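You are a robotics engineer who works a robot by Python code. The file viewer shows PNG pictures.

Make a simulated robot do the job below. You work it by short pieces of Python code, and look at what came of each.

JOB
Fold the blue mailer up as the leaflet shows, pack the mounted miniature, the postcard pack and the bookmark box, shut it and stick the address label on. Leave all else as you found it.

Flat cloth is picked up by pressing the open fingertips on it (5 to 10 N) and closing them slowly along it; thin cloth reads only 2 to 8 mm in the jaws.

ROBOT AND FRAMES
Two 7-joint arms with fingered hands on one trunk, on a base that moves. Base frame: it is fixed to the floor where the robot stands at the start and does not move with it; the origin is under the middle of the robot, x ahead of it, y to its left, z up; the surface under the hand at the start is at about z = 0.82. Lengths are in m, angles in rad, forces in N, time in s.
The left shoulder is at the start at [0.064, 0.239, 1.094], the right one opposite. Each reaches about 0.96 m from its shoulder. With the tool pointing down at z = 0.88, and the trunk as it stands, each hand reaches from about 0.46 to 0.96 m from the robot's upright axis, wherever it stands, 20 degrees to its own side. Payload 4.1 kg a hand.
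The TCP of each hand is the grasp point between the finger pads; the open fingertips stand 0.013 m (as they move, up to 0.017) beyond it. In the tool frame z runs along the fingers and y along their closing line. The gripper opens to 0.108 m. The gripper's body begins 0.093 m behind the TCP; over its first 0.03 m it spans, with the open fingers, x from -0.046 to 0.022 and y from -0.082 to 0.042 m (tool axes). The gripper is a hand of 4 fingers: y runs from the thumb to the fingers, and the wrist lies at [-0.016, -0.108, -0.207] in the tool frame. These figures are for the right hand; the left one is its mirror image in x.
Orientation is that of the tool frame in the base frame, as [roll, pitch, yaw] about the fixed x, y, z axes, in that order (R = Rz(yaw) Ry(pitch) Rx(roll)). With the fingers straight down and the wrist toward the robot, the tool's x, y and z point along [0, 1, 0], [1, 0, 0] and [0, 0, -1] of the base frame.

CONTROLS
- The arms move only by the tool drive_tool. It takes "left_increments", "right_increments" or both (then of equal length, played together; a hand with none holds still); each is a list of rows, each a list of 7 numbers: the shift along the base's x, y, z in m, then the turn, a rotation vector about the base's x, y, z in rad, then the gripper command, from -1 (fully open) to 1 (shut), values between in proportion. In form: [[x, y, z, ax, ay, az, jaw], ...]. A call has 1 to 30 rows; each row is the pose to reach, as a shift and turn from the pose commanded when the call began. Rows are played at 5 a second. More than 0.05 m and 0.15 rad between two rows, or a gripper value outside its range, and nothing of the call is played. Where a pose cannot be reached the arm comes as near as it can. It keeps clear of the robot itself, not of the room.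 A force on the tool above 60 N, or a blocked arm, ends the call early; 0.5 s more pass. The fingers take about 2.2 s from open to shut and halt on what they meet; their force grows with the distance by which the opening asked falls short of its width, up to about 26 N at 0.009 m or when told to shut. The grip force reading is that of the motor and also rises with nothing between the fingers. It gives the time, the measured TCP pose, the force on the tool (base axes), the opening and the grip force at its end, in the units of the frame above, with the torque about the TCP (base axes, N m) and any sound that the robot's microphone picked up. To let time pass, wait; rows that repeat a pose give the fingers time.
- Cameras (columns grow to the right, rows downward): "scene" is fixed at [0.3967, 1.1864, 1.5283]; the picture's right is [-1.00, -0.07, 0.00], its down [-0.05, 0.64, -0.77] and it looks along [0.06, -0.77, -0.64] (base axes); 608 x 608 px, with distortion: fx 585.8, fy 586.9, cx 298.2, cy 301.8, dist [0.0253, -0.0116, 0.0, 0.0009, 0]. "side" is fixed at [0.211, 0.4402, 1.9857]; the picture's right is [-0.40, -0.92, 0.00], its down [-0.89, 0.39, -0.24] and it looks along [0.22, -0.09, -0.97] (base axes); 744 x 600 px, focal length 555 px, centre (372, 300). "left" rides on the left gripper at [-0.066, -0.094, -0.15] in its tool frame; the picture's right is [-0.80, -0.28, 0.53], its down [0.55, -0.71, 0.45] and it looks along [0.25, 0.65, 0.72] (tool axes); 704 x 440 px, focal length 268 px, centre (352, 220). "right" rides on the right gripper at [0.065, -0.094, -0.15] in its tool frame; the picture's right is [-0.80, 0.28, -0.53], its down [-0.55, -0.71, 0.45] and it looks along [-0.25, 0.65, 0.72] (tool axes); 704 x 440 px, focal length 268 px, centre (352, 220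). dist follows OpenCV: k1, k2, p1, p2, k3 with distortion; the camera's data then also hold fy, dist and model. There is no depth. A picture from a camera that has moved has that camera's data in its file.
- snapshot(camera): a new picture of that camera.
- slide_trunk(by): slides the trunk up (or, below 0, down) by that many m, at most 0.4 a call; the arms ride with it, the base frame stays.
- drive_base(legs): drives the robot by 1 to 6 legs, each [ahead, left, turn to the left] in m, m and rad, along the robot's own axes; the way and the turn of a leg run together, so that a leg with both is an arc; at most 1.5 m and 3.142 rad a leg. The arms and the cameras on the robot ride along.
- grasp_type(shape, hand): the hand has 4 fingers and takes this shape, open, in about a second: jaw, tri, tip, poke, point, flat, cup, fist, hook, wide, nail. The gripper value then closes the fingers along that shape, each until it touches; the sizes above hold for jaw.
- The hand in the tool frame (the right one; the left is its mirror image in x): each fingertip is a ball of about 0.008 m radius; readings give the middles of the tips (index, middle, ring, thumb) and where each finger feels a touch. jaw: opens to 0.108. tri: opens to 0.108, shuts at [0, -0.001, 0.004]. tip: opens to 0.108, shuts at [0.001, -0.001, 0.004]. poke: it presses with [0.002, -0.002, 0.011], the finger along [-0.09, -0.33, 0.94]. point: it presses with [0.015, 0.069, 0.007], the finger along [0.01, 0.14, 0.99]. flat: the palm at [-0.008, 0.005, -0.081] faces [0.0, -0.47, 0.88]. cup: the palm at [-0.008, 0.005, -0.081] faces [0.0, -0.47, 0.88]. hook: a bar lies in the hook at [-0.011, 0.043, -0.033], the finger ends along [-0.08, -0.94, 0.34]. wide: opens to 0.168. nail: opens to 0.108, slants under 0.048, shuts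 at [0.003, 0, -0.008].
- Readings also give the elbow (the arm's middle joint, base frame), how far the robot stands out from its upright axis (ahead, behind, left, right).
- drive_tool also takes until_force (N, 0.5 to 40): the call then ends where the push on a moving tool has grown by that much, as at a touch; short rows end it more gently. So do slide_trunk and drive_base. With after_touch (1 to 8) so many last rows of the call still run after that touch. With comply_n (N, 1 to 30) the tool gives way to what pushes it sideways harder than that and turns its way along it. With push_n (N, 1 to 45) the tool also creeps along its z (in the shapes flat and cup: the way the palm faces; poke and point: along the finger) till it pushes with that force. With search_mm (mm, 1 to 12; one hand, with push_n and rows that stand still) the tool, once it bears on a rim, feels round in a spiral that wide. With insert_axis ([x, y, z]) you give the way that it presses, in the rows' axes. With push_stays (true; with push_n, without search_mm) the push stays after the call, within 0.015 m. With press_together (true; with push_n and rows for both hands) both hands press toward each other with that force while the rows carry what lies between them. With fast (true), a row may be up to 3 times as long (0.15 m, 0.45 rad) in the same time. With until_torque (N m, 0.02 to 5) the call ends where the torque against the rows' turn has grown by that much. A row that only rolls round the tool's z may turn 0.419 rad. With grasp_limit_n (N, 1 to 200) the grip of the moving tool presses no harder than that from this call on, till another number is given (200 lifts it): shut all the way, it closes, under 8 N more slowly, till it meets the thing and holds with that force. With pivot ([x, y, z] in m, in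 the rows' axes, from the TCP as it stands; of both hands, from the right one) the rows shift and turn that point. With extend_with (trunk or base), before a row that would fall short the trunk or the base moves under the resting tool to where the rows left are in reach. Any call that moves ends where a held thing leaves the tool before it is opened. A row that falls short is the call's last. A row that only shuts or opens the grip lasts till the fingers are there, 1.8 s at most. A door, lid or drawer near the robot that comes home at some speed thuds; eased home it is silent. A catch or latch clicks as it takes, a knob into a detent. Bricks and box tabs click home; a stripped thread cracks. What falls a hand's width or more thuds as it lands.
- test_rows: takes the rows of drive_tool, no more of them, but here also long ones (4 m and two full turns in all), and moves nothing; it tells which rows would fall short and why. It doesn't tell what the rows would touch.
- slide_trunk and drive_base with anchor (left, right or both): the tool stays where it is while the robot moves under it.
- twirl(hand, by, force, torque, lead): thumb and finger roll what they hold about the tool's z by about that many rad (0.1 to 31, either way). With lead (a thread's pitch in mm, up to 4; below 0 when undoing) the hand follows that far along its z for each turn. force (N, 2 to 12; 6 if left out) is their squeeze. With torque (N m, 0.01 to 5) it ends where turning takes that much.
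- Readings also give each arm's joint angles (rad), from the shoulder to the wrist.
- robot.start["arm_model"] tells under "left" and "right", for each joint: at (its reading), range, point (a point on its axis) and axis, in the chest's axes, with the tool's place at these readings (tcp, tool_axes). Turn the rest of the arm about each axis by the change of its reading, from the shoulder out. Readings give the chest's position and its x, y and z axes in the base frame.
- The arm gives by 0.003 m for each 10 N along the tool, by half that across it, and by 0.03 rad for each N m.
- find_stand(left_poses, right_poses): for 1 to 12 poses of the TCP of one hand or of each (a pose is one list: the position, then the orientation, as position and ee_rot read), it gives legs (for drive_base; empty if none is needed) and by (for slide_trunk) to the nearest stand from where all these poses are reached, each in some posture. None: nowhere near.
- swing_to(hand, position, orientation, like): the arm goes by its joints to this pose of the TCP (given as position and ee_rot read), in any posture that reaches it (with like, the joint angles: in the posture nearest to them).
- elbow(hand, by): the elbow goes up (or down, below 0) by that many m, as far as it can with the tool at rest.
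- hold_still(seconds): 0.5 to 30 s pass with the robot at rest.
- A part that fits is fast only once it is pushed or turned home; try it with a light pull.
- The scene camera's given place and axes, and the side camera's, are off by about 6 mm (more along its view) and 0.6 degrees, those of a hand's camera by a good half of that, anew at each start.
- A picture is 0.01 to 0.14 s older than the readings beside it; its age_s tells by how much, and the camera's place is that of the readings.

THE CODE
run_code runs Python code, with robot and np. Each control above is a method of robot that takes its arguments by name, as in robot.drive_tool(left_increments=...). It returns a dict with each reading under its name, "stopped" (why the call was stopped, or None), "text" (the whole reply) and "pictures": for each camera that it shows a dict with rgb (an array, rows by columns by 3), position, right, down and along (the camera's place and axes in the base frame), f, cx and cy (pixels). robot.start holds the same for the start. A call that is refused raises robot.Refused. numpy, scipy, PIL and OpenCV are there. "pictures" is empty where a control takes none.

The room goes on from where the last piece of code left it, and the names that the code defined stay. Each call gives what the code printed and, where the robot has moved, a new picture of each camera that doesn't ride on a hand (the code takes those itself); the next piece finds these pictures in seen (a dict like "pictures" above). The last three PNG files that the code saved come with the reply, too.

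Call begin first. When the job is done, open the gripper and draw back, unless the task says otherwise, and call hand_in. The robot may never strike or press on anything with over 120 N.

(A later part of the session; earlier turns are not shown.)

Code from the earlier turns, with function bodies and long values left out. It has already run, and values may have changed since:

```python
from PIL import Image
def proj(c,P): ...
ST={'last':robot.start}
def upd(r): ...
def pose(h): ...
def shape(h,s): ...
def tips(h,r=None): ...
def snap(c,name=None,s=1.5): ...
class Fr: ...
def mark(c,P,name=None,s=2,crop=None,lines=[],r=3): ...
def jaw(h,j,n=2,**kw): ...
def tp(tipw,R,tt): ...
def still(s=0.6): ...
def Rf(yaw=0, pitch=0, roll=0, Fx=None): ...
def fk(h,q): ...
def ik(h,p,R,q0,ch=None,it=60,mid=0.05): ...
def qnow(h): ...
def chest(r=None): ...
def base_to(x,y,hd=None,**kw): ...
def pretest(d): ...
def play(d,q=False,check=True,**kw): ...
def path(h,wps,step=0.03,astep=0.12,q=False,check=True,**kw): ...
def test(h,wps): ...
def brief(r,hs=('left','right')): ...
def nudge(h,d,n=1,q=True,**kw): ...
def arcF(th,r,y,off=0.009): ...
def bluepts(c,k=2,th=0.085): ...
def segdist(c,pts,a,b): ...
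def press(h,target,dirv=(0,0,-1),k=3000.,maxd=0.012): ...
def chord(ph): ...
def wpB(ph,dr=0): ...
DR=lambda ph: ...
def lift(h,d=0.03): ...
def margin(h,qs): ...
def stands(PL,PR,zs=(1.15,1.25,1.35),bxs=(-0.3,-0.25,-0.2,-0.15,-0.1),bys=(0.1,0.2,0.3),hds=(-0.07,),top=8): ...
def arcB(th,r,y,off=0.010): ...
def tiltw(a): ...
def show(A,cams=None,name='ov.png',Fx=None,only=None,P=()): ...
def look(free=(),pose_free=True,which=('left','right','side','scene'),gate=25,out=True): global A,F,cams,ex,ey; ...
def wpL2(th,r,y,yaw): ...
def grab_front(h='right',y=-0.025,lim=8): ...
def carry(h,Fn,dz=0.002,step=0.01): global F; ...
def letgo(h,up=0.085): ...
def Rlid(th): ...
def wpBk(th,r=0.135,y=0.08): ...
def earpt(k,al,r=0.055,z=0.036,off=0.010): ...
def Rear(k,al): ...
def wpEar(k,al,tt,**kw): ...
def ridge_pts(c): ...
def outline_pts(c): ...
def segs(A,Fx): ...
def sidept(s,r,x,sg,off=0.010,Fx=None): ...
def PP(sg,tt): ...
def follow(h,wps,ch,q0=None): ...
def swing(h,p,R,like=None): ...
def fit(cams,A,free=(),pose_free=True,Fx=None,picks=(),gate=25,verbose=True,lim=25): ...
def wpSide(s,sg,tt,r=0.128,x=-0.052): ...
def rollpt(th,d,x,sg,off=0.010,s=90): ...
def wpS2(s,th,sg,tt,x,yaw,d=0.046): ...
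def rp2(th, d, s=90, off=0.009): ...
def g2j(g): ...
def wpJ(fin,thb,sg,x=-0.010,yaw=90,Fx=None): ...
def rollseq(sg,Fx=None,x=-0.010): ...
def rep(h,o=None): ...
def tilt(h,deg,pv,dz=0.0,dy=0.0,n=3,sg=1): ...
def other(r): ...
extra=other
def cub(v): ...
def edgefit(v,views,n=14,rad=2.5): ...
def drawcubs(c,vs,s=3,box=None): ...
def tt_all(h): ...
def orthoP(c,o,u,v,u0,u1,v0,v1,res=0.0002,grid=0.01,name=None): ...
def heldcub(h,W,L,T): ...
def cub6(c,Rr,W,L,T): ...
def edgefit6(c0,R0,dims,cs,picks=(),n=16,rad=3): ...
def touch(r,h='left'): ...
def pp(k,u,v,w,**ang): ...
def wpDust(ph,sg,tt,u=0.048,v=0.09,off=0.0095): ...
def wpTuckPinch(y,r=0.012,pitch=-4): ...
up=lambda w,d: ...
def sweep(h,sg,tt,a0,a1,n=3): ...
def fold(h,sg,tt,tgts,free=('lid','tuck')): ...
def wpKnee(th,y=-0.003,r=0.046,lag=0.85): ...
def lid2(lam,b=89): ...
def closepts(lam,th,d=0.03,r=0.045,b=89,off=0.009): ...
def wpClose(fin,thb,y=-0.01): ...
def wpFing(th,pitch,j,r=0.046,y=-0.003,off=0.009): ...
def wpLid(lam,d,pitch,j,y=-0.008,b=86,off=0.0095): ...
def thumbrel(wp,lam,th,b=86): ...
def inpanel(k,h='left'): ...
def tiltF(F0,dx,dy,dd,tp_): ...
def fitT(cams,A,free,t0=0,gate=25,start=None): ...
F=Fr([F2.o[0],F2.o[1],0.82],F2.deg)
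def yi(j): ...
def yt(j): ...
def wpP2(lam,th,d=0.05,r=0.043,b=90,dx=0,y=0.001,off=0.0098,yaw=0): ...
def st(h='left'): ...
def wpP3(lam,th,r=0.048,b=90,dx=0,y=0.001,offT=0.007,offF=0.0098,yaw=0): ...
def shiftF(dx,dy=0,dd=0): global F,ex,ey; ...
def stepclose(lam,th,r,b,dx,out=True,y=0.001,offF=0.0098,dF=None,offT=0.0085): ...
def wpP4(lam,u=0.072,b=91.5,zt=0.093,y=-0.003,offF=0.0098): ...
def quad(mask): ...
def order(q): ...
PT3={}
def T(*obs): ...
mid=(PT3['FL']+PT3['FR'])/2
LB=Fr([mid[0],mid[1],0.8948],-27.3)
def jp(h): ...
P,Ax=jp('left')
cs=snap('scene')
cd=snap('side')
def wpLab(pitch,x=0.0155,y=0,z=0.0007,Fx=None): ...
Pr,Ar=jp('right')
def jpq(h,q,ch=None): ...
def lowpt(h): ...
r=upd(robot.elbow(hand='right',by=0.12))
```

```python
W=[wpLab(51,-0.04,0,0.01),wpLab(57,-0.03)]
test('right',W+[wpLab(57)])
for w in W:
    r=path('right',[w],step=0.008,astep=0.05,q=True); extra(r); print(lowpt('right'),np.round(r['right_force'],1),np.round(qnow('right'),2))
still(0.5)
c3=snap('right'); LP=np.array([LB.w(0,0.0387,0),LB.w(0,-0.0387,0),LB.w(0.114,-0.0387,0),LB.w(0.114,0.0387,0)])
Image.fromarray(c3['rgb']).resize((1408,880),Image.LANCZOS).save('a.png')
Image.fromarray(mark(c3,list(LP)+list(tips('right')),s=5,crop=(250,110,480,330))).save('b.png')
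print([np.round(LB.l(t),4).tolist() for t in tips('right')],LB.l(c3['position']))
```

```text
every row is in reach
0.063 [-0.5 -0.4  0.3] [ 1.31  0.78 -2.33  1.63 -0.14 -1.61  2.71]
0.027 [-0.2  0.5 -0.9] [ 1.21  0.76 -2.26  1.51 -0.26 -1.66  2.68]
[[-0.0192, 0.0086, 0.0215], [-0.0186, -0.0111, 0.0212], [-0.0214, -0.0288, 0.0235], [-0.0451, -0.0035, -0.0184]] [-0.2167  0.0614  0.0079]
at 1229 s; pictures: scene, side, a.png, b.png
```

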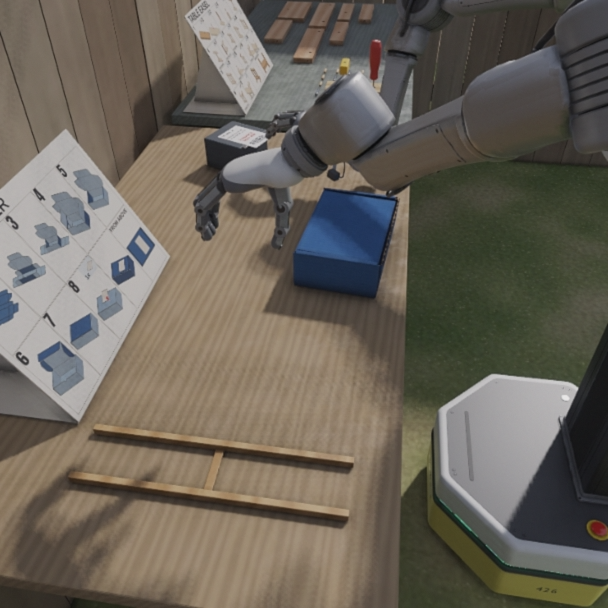

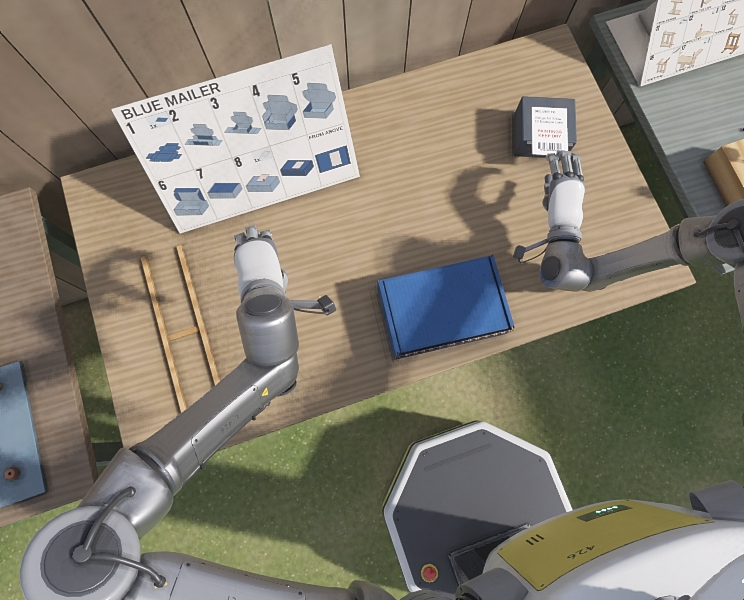

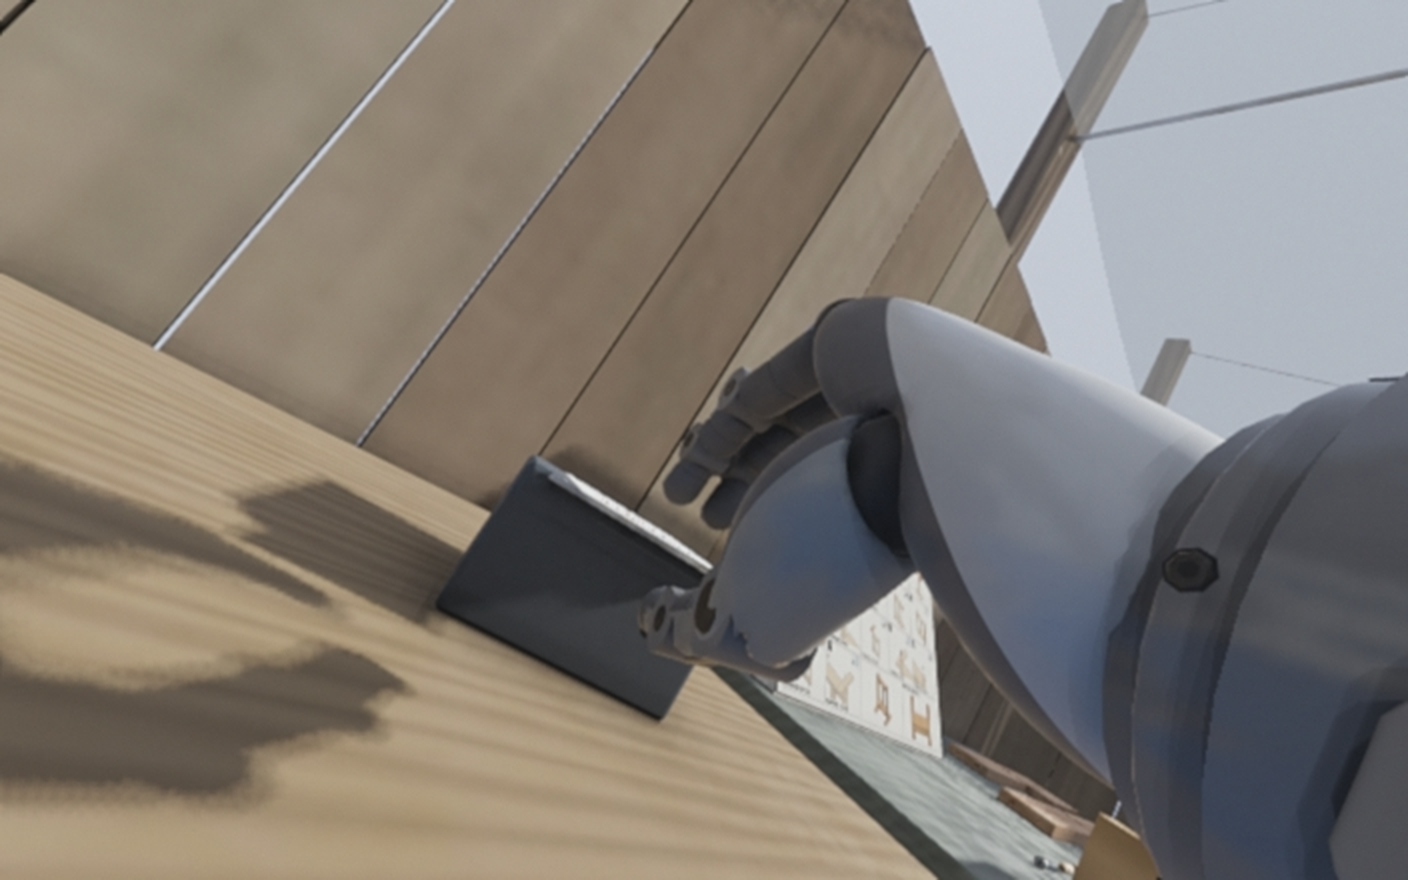

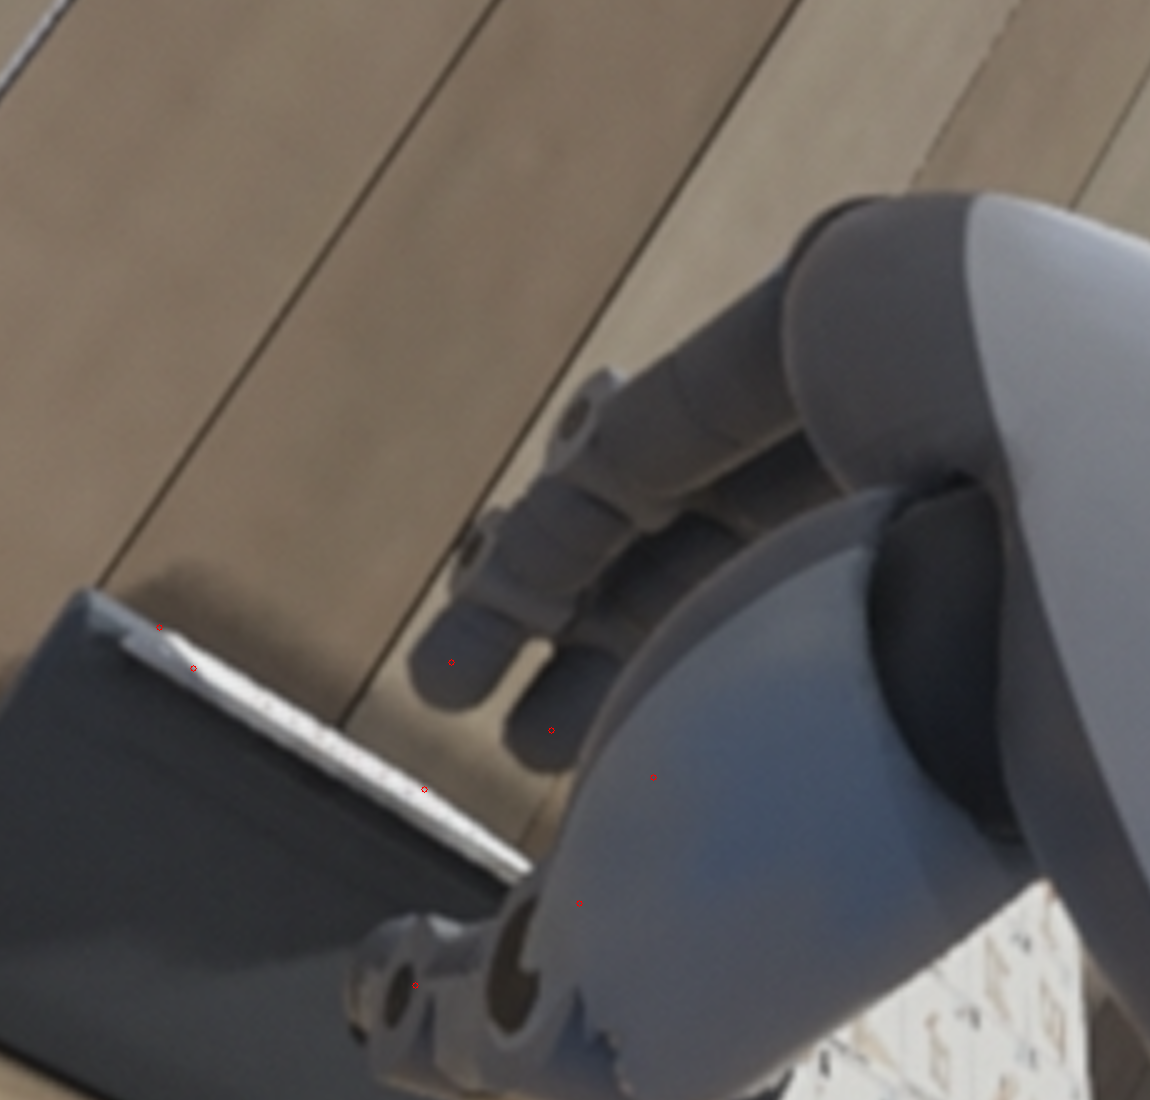

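```python
r=path('right',[wpLab(57,0.0165,0.0,0.0002)],step=0.006,q=True,until_force=4); extra(r); r=still(0.5)
print(lowpt('right'),np.round(r['right_force'],1),touch(r,'right'),[np.round(LB.l(t),4).tolist() for t in tips('right')])
c=snap('right'); Image.fromarray(mark(c,list(LP)+list(tips('right')),s=5,crop=(230,130,460,330))).save('a.png')
if not r['stopped']:
    r=jaw('right',0.8,3); print(touch(r,'right'),[np.round(LB.l(t),4).tolist() for t in tips('right')])
    c=snap('right'); Image.fromarray(mark(c,list(LP)+list(tips('right')),s=5,crop=(230,130,460,330))).save('b.png')
```

```text
0.022 [-0.9 -0.3  0. ] [] [[0.0291, 0.0089, 0.0215], [0.0297, -0.0108, 0.0212], [0.0269, -0.0285, 0.0235], [0.003, -0.0032, -0.0182]]
[] [[0.0242, 0.0089, 0.0124], [0.0244, -0.0103, 0.0125], [0.0213, -0.0293, 0.0147], [0.0089, -0.0012, -0.0096]]
at 1233 s; pictures: scene, side, a.png, b.png
```

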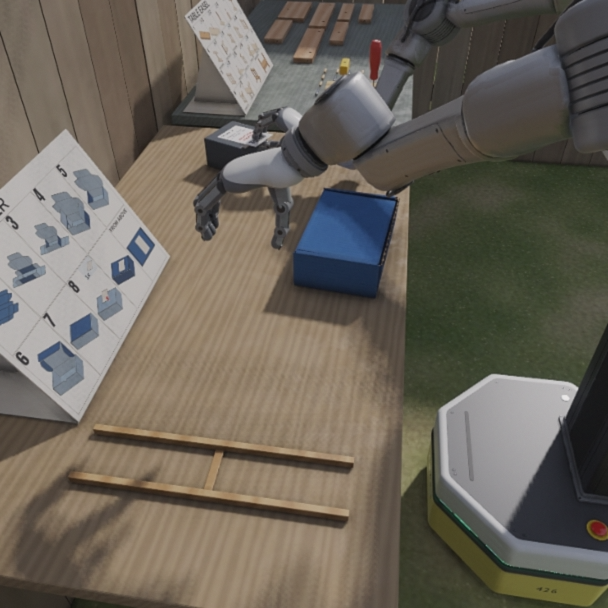

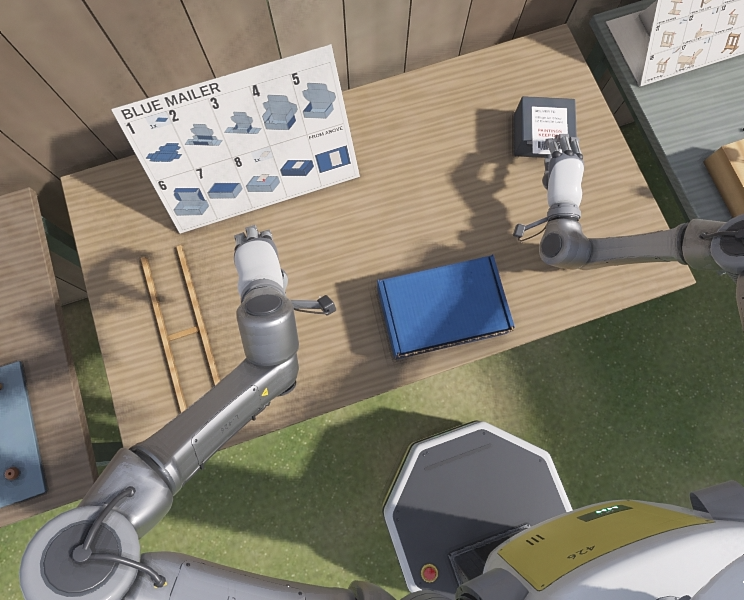

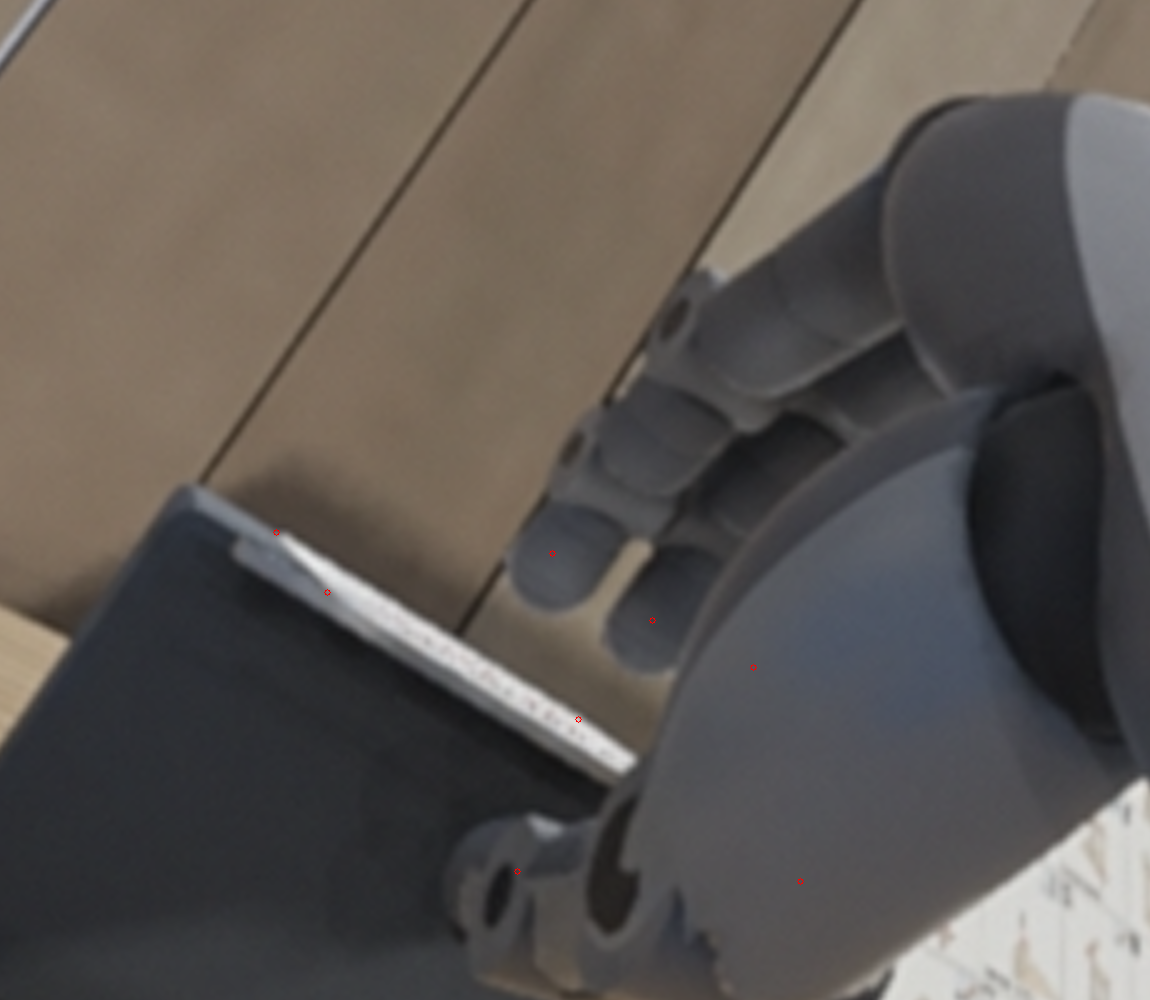

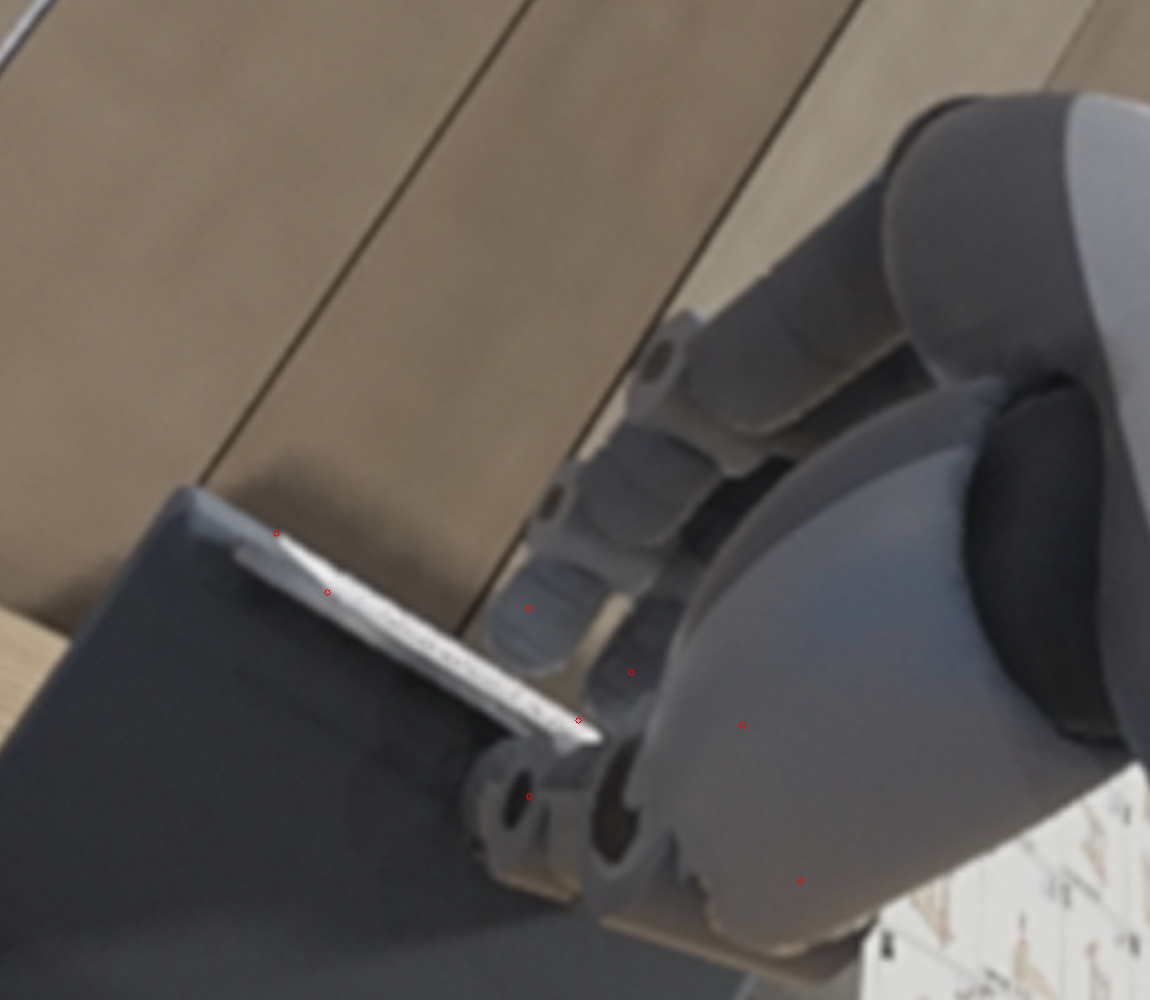

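```python
r=jaw('right',1.0,4,grasp_limit_n=7); extra(r); r=still(0.6)
print(np.round(LB.R.inv().apply(r['right_force']),1),np.round(LB.R.inv().apply(r['right_torque']),2),touch(r,'right'),'gap',r['right_finger_gap'],r['right_finger_force'],[np.round(LB.l(t),4).tolist() for t in tips('right')])
c=snap('right'); Image.fromarray(mark(c,list(LP),s=5,crop=(230,130,460,330))).save('a.png')
r=nudge('right',[0,0,0.01],5,until_force=5); extra(r); r=still(0.6)
print(np.round(LB.R.inv().apply(r['right_force']),1),np.round(LB.R.inv().apply(r['right_torque']),2),touch(r,'right'),'gap',r['right_finger_gap'],r['right_finger_force'],[np.round(LB.l(t),4).tolist() for t in tips('right')])
c=snap('right'); Image.fromarray(mark(c,list(LP),s=5,crop=(230,130,460,330))).save('b.png')
c=snap('scene'); Image.fromarray(c['rgb']).crop((195,95,305,185)).resize((1100,900),Image.LANCZOS).save('c.png')
```

```text
[-0.1 -0.3  2.2] [-0.07 -0.16  0.02] ['[[0.0078, 0.0015, 0.0069], [-0.0054, 0.0051, 0.0116], [-0.0276, -0.0014, 0.0045], [0.0012, -0.0073, -0.0077]]'] gap 0.002 6.8 [[0.0202, 0.0073, 0.0082], [0.0214, -0.0117, 0.0091], [0.0163, -0.0287, 0.0076], [0.0108, 0.0002, -0.0057]]
[-0.3  0.4  0.3] [-0.03 -0.06  0.02] ['[[0.0079, 0.0017, 0.0067], [-0.0089, 0.0017, 0.0078], [-0.0288, -0.0017, 0.003], [0.001, -0.007, -0.0082]]'] gap 0.002 6.6 [[0.0191, 0.008, 0.0177], [0.0197, -0.0111, 0.0166], [0.0147, -0.0281, 0.017], [0.0106, 0.0009, 0.0044]]
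at 1238 s; pictures: scene, side, a.png, b.png, c.png
```

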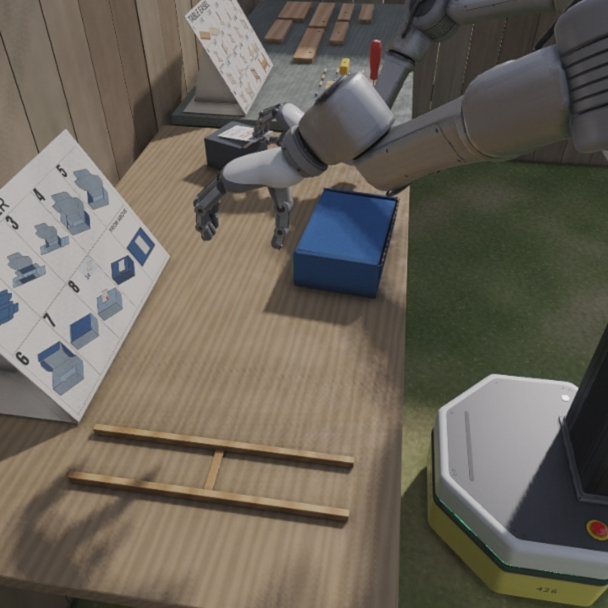

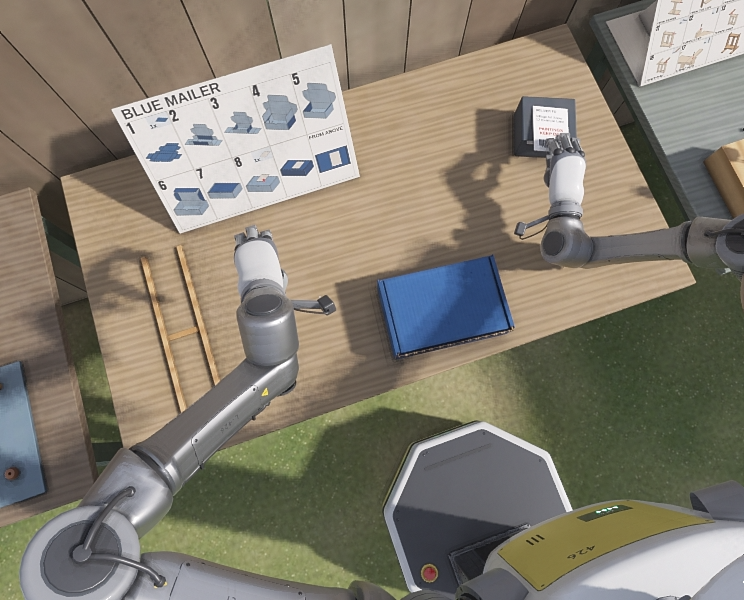

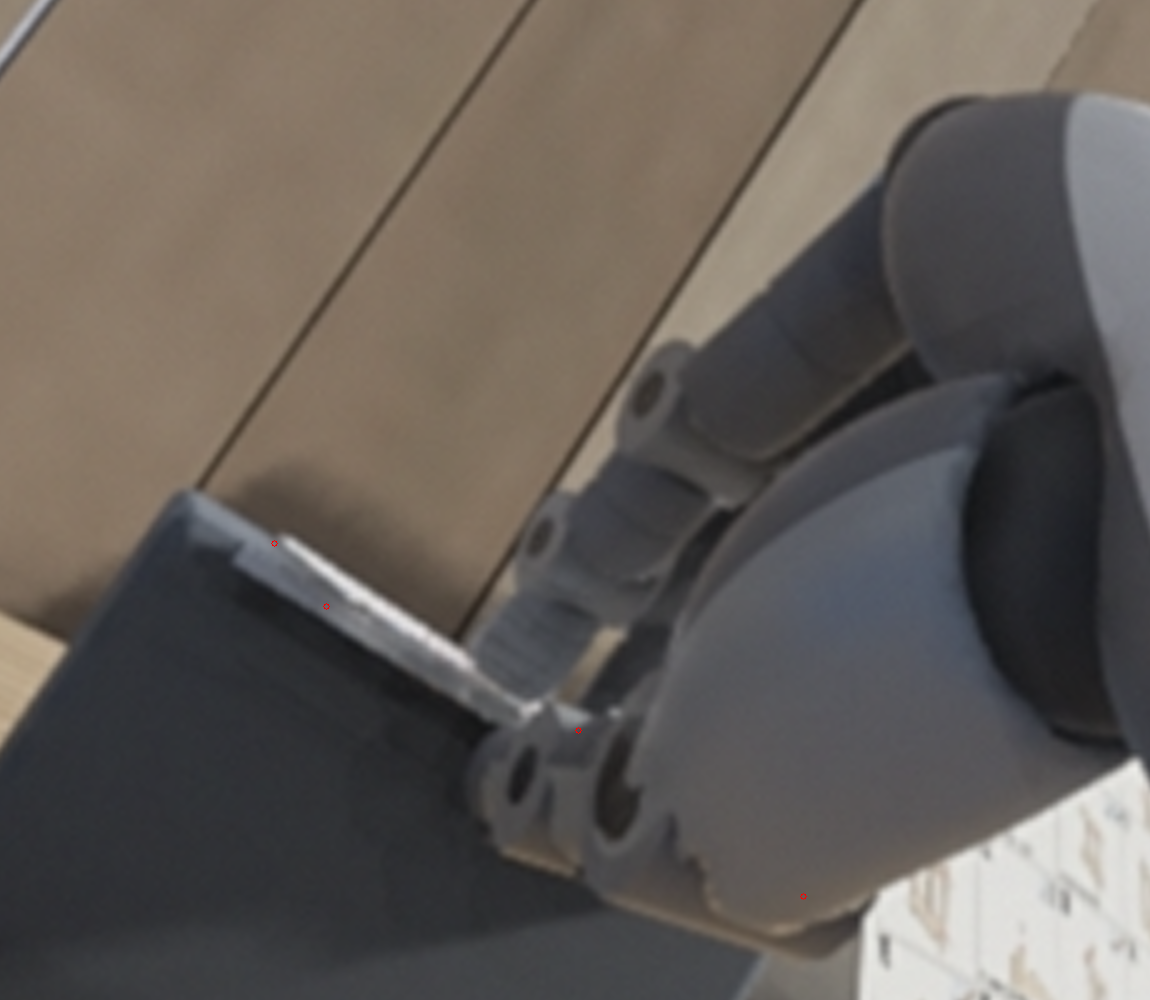

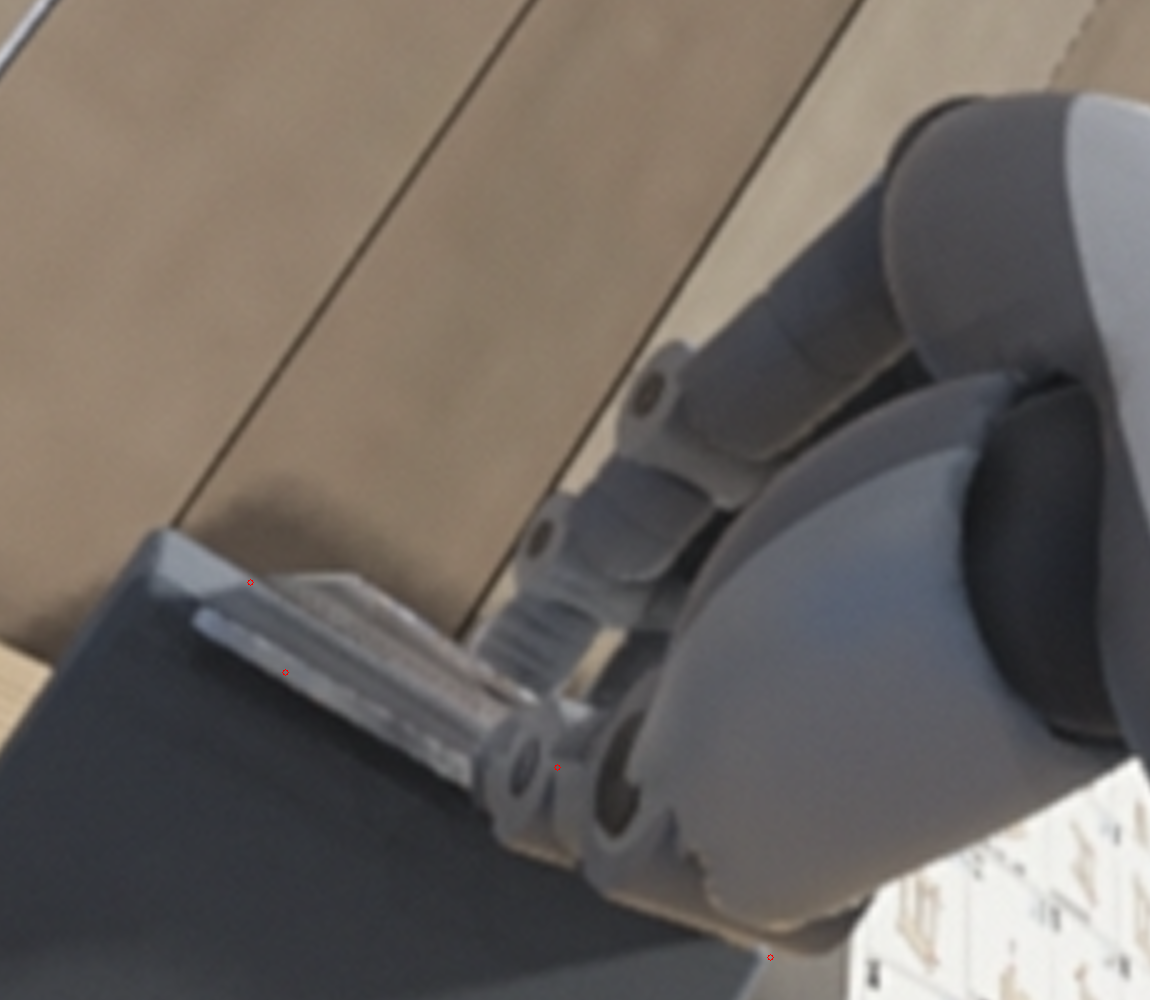

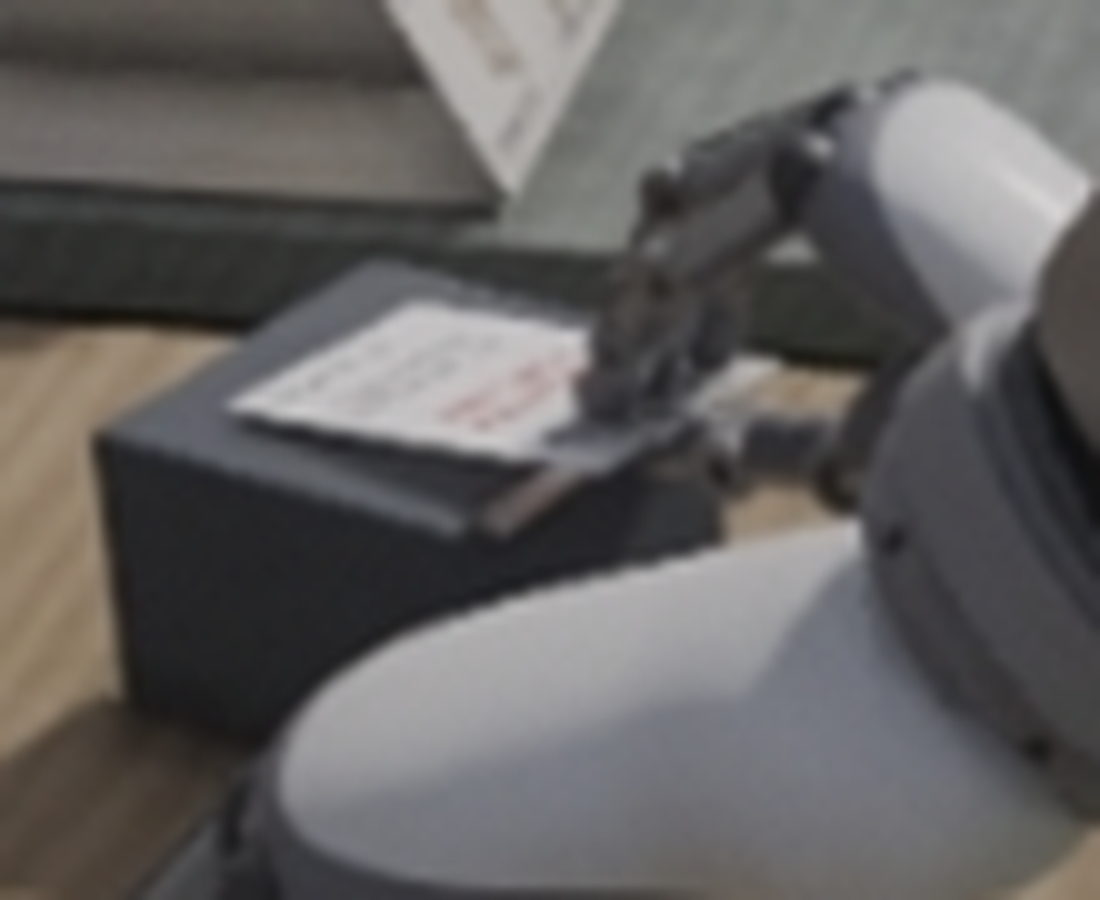

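```python
for i,dz in enumerate((0.025,0.035)):
    r=nudge('right',[0,0,dz],8,until_force=5); extra(r); r=still(0.6)
    print(np.round(LB.R.inv().apply(r['right_force']),1),np.round(LB.R.inv().apply(r['right_torque']),2),touch(r,'right'),'gap',r['right_finger_gap'],r['right_finger_force'],[np.round(LB.l(t),4).tolist() for t in tips('right')])
    c=snap('right'); a=Image.fromarray(c['rgb']).crop((200,170,430,370)).resize((805,700),Image.LANCZOS)
    c=snap('scene'); b=Image.fromarray(c['rgb']).crop((195,75,305,175)).resize((770,700),Image.LANCZOS)
    Image.fromarray(np.hstack([np.array(a),np.array(b)])).save('ab'[i]+'.png')
```

```text
[ 0.9 -0.1  0.5] [ 0.01 -0.05  0.01] ['[[0.0079, 0.0008, 0.0052], [-0.0097, -0.0008, 0.0049], [-0.0255, -0.0043, 0.001], [0.0009, -0.0021, 0.0007]]'] gap 0.0022 6.8 [[0.0215, 0.009, 0.0419], [0.0198, -0.0099, 0.0413], [0.0134, -0.0275, 0.0406], [0.0118, 0.0007, 0.0299]]
[-0.5 -0.1  0.2] [-0.04 -0.03  0.  ] ['[[0.0087, 0.0021, 0.0044], [-0.0088, -0.0022, 0.0031], [-0.0256, -0.0043, 0.0002], [0.0017, -0.0005, 0.0028]]'] gap 0.0011 6.8 [[0.0198, 0.0076, 0.0767], [0.0168, -0.0116, 0.0752], [0.0132, -0.029, 0.075], [0.01, -0.0002, 0.066]]
at 1243 s; pictures: scene, side, a.png, b.png
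```

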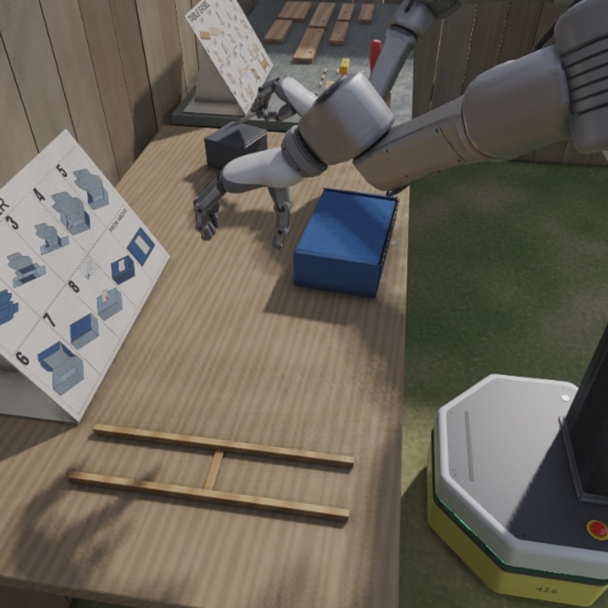

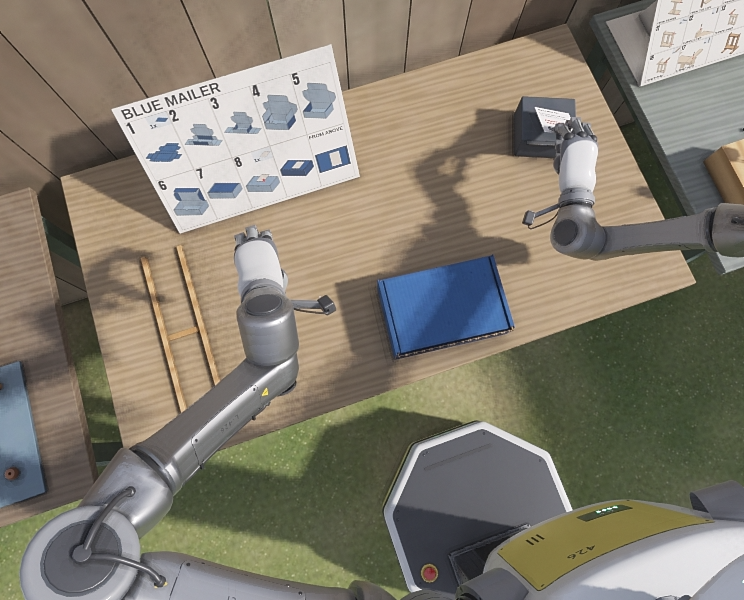

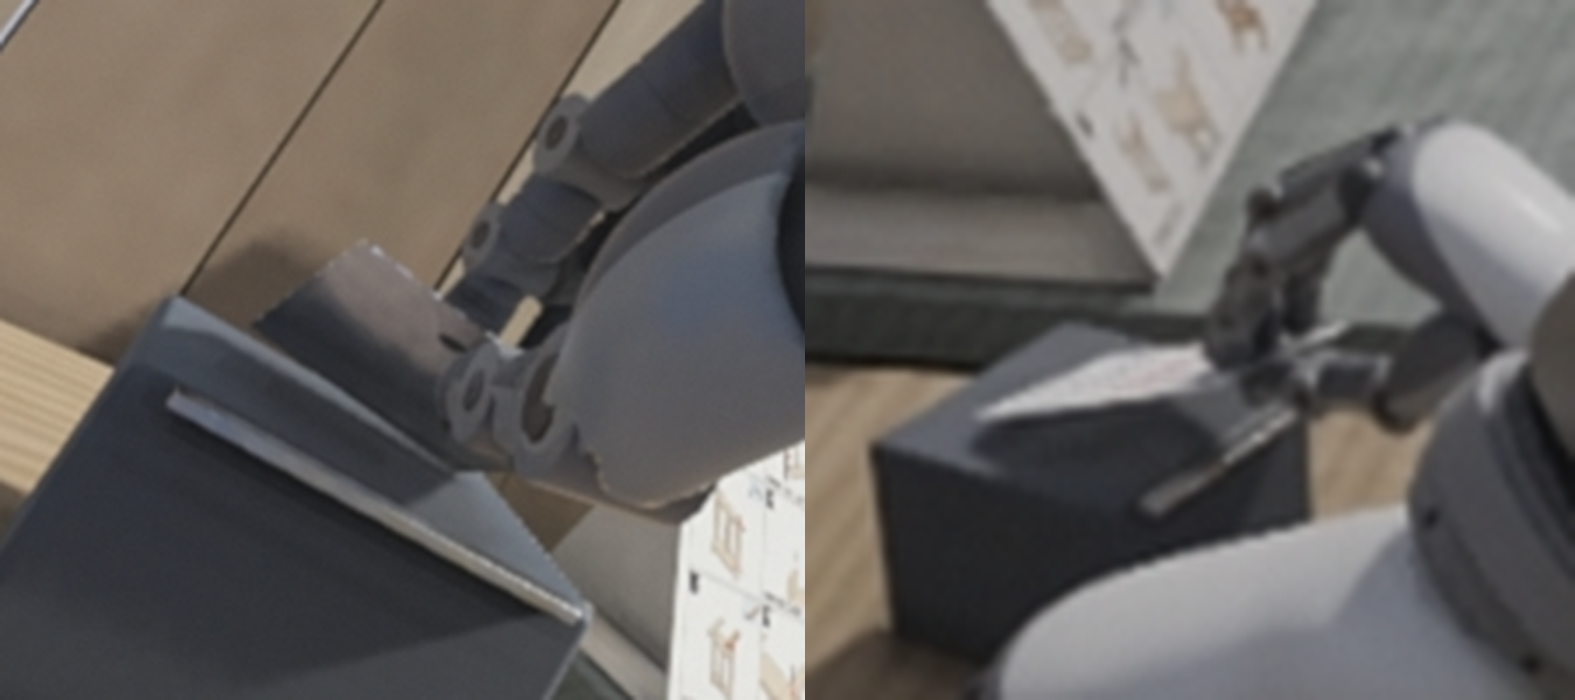

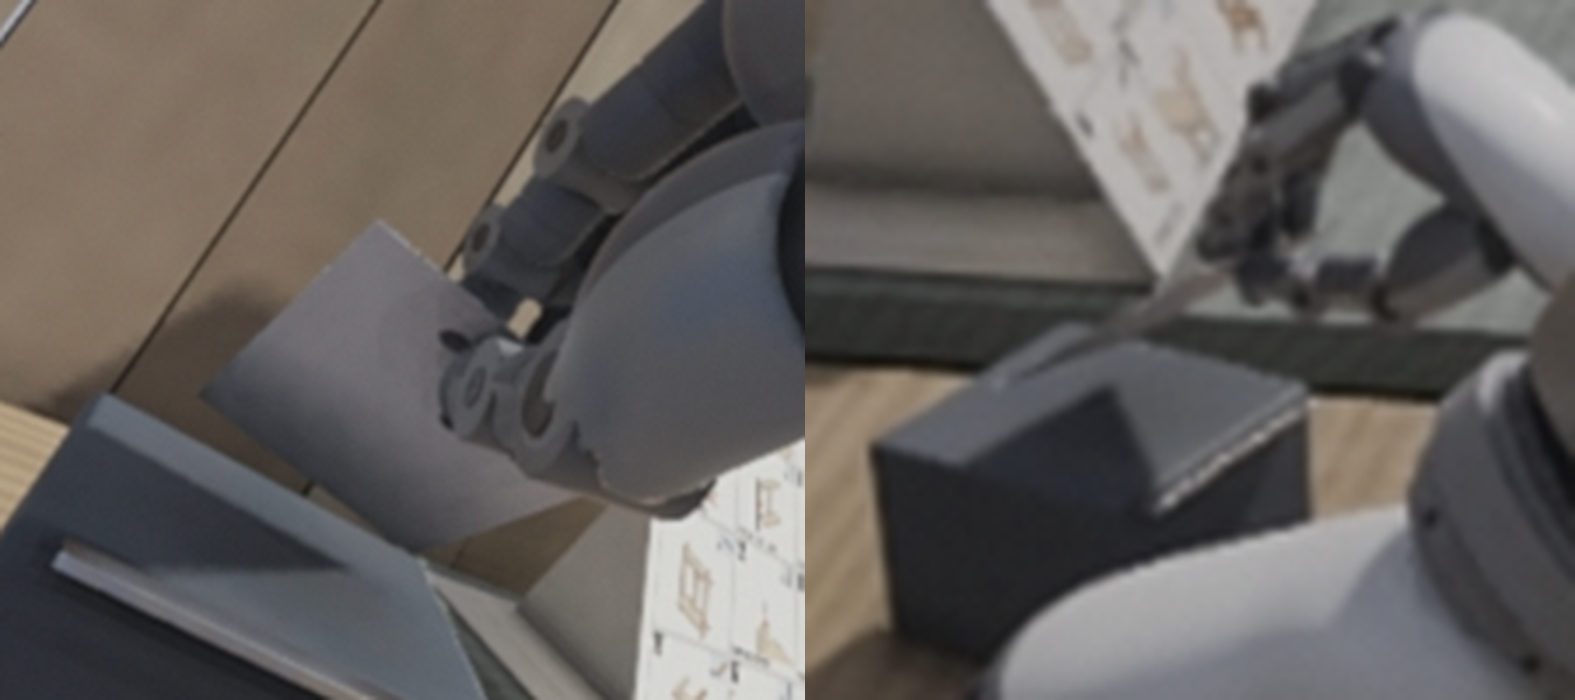

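```python
r=nudge('right',[0,0,0.045],8,until_force=5); extra(r); r=still(0.6); print(touch(r,'right'),r['right_finger_gap'])
cA=snap('right'); Image.fromarray(cA['rgb']).crop((200,170,430,370)).resize((1150,1000),Image.LANCZOS).save('a.png')
# candidate poses over the lid
def wpPlace(pitch,x,y,z,yaw=0,roll=0): 
    R=Rf(yaw,pitch,roll); return (F.w(x,y,z)-R.apply([0,0,0.004]),R)
WP=[wpPlace(57,0.10,-0.20,0.20,-8),wpPlace(57,-0.04,-0.02,0.18),wpPlace(57,-0.04,-0.02,0.095)]
test('right',WP); test('right',[wpPlace(50,0.10,-0.20,0.20,-8),wpPlace(50,-0.04,-0.02,0.18),wpPlace(50,-0.04,-0.02,0.095),wpPlace(50,-0.08,-0.02,0.095)])
PLf=[(tp(F.w(0.045,-0.02,0.085),Rf(-70,10),np.array([-0.015,0.068,0])),Rf(-70,10))]
stands(PLf,[wpPlace(57,-0.04,-0.02,0.18),wpPlace(57,-0.04,-0.02,0.095),wpPlace(57,-0.09,-0.02,0.095)],zs=(1.15,1.25),bxs=(-0.42,-0.36,-0.3,-0.24,-0.18),bys=(0.25,0.35,0.45),hds=(-0.077,),top=10)
```

```text
['[[0.0095, 0.0004, 0.0038], [-0.0091, -0.0019, 0.0032], [-0.0253, -0.0053, -0.0012], [-0.0003, -0.0007, 0.0035]]'] 0.0
every row is in reach
every row is in reach
err 0.000 margin 0.68 z 1.25 x -0.36 y 0.25 hd -0.08 elbow z 0.94
err 0.000 margin 0.63 z 1.25 x -0.30 y 0.35 hd -0.08 elbow z 0.92
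err 0.000 margin 0.61 z 1.15 x -0.36 y 0.35 hd -0.08 elbow z 0.86
err 0.000 margin 0.57 z 1.15 x -0.36 y 0.25 hd -0.08 elbow z 0.86
err 0.000 margin 0.57 z 1.25 x -0.30 y 0.25 hd -0.08 elbow z 0.92
err 0.000 margin 0.57 z 1.25 x -0.24 y 0.25 hd -0.08 elbow z 0.90
err 0.000 margin 0.56 z 1.25 x -0.36 y 0.35 hd -0.08 elbow z 0.93
err 0.000 margin 0.56 z 1.25 x -0.30 y 0.45 hd -0.08 elbow z 0.92
err 0.000 margin 0.50 z 1.25 x -0.18 y 0.25 hd -0.08 elbow z 0.88
err 0.000 margin 0.49 z 1.15 x -0.30 y 0.25 hd -0.08 elbow z 0.82
at 1246 s; pictures: scene, side, a.png
```

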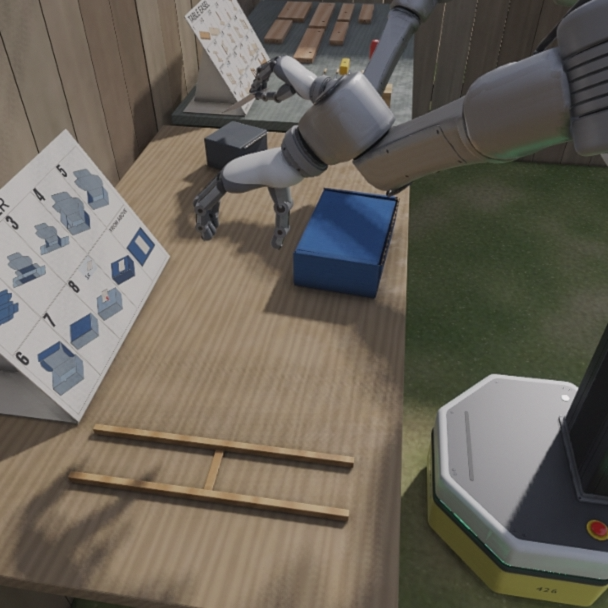

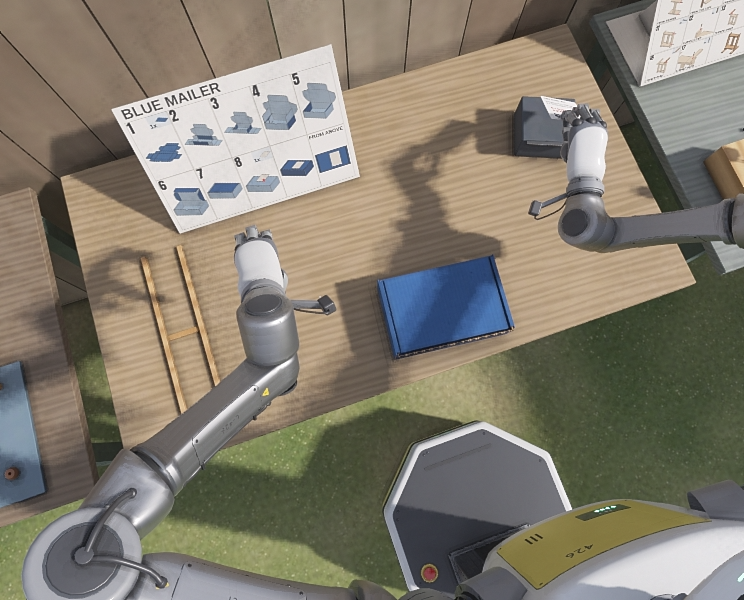

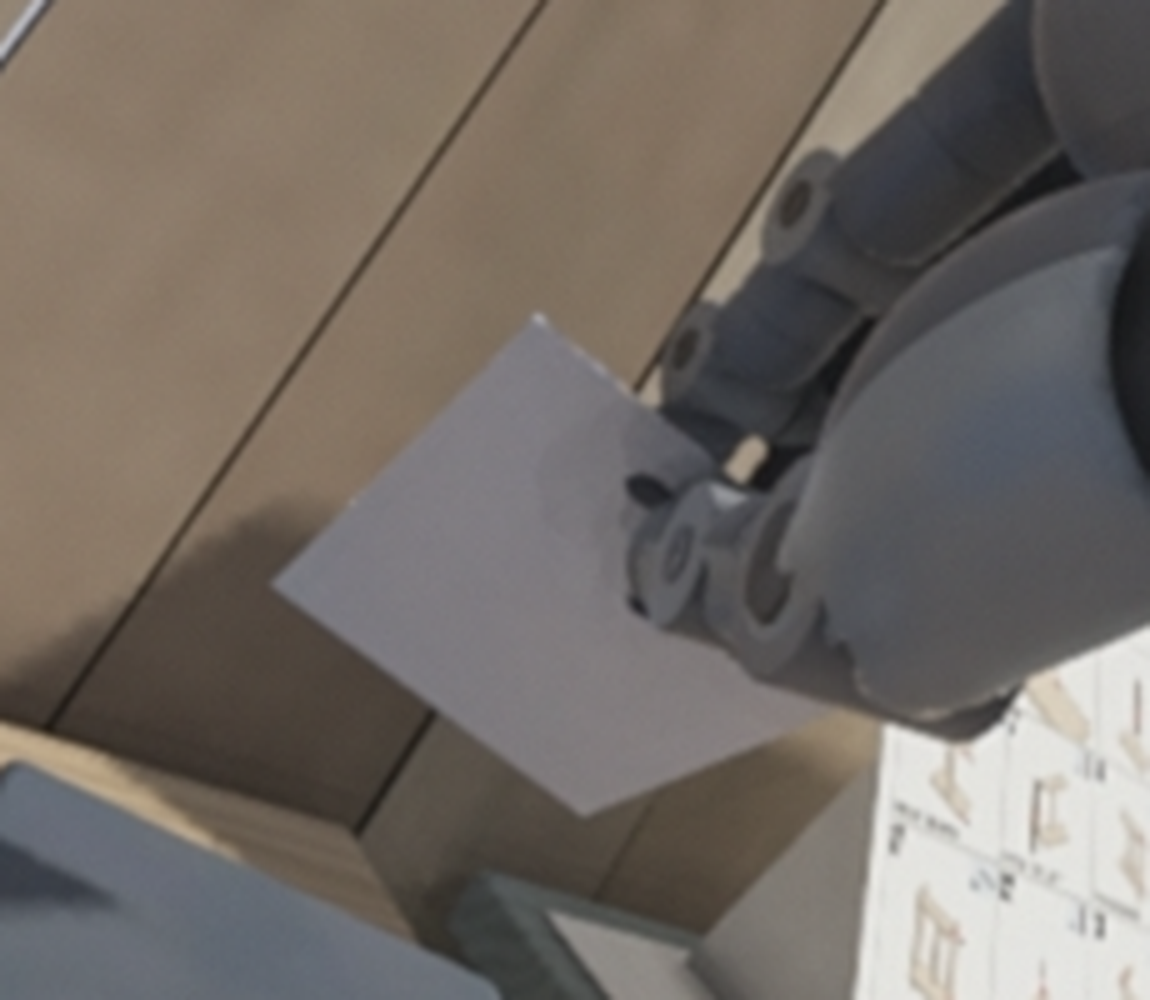

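```python
r=base_to(-0.265,0.27); extra(r); print(touch(r,'right'), np.round(F.l(pose('right')[0]),3))
WP=[wpPlace(55,-0.04,-0.02,0.20)]
if test('right',WP):
    r=path('right',WP,step=0.015,astep=0.06); extra(r); r=still(0.6); print(touch(r,'right'),r['right_elbow'],lowpt('right'))
cB=snap('right'); Image.fromarray(cB['rgb']).crop((200,170,430,370)).resize((1150,1000),Image.LANCZOS).save('a.png')
```

```text
base [-0.2657, 0.2734, -0.077] None
['[[0.009, 0.0, 0.0042], [-0.0083, -0.0019, 0.0031], -, [0.0004, -0.0021, 0.0034]]'] [ 0.164 -0.303  0.193]
every row is in reach
t=1253.1 stopped=None
 right pF=[-0.0421 -0.0169  0.2037] F=[0.4, -0.8, 1.0] T=[0.0, 0.01, -0.01] gap=0.0000 ff=6.9 q=[ 1.09  0.54 -1.75  2.   -0.54 -1.94  1.93]
  | right_touch: [[0.0089, -0.0001, 0.0041], [-0.0091, -0.0018, 0.0032], -, [-0.0005, -0.0018, 0.0029]]
['[[0.009, 0.0005, 0.0045], [-0.0087, -0.0018, 0.0027], -, [-0.0007, -0.0024, 0.0034]]'] [0.1286, -0.1085, 1.1246] 0.136
at 1254 s; pictures: scene, side, a.png
```

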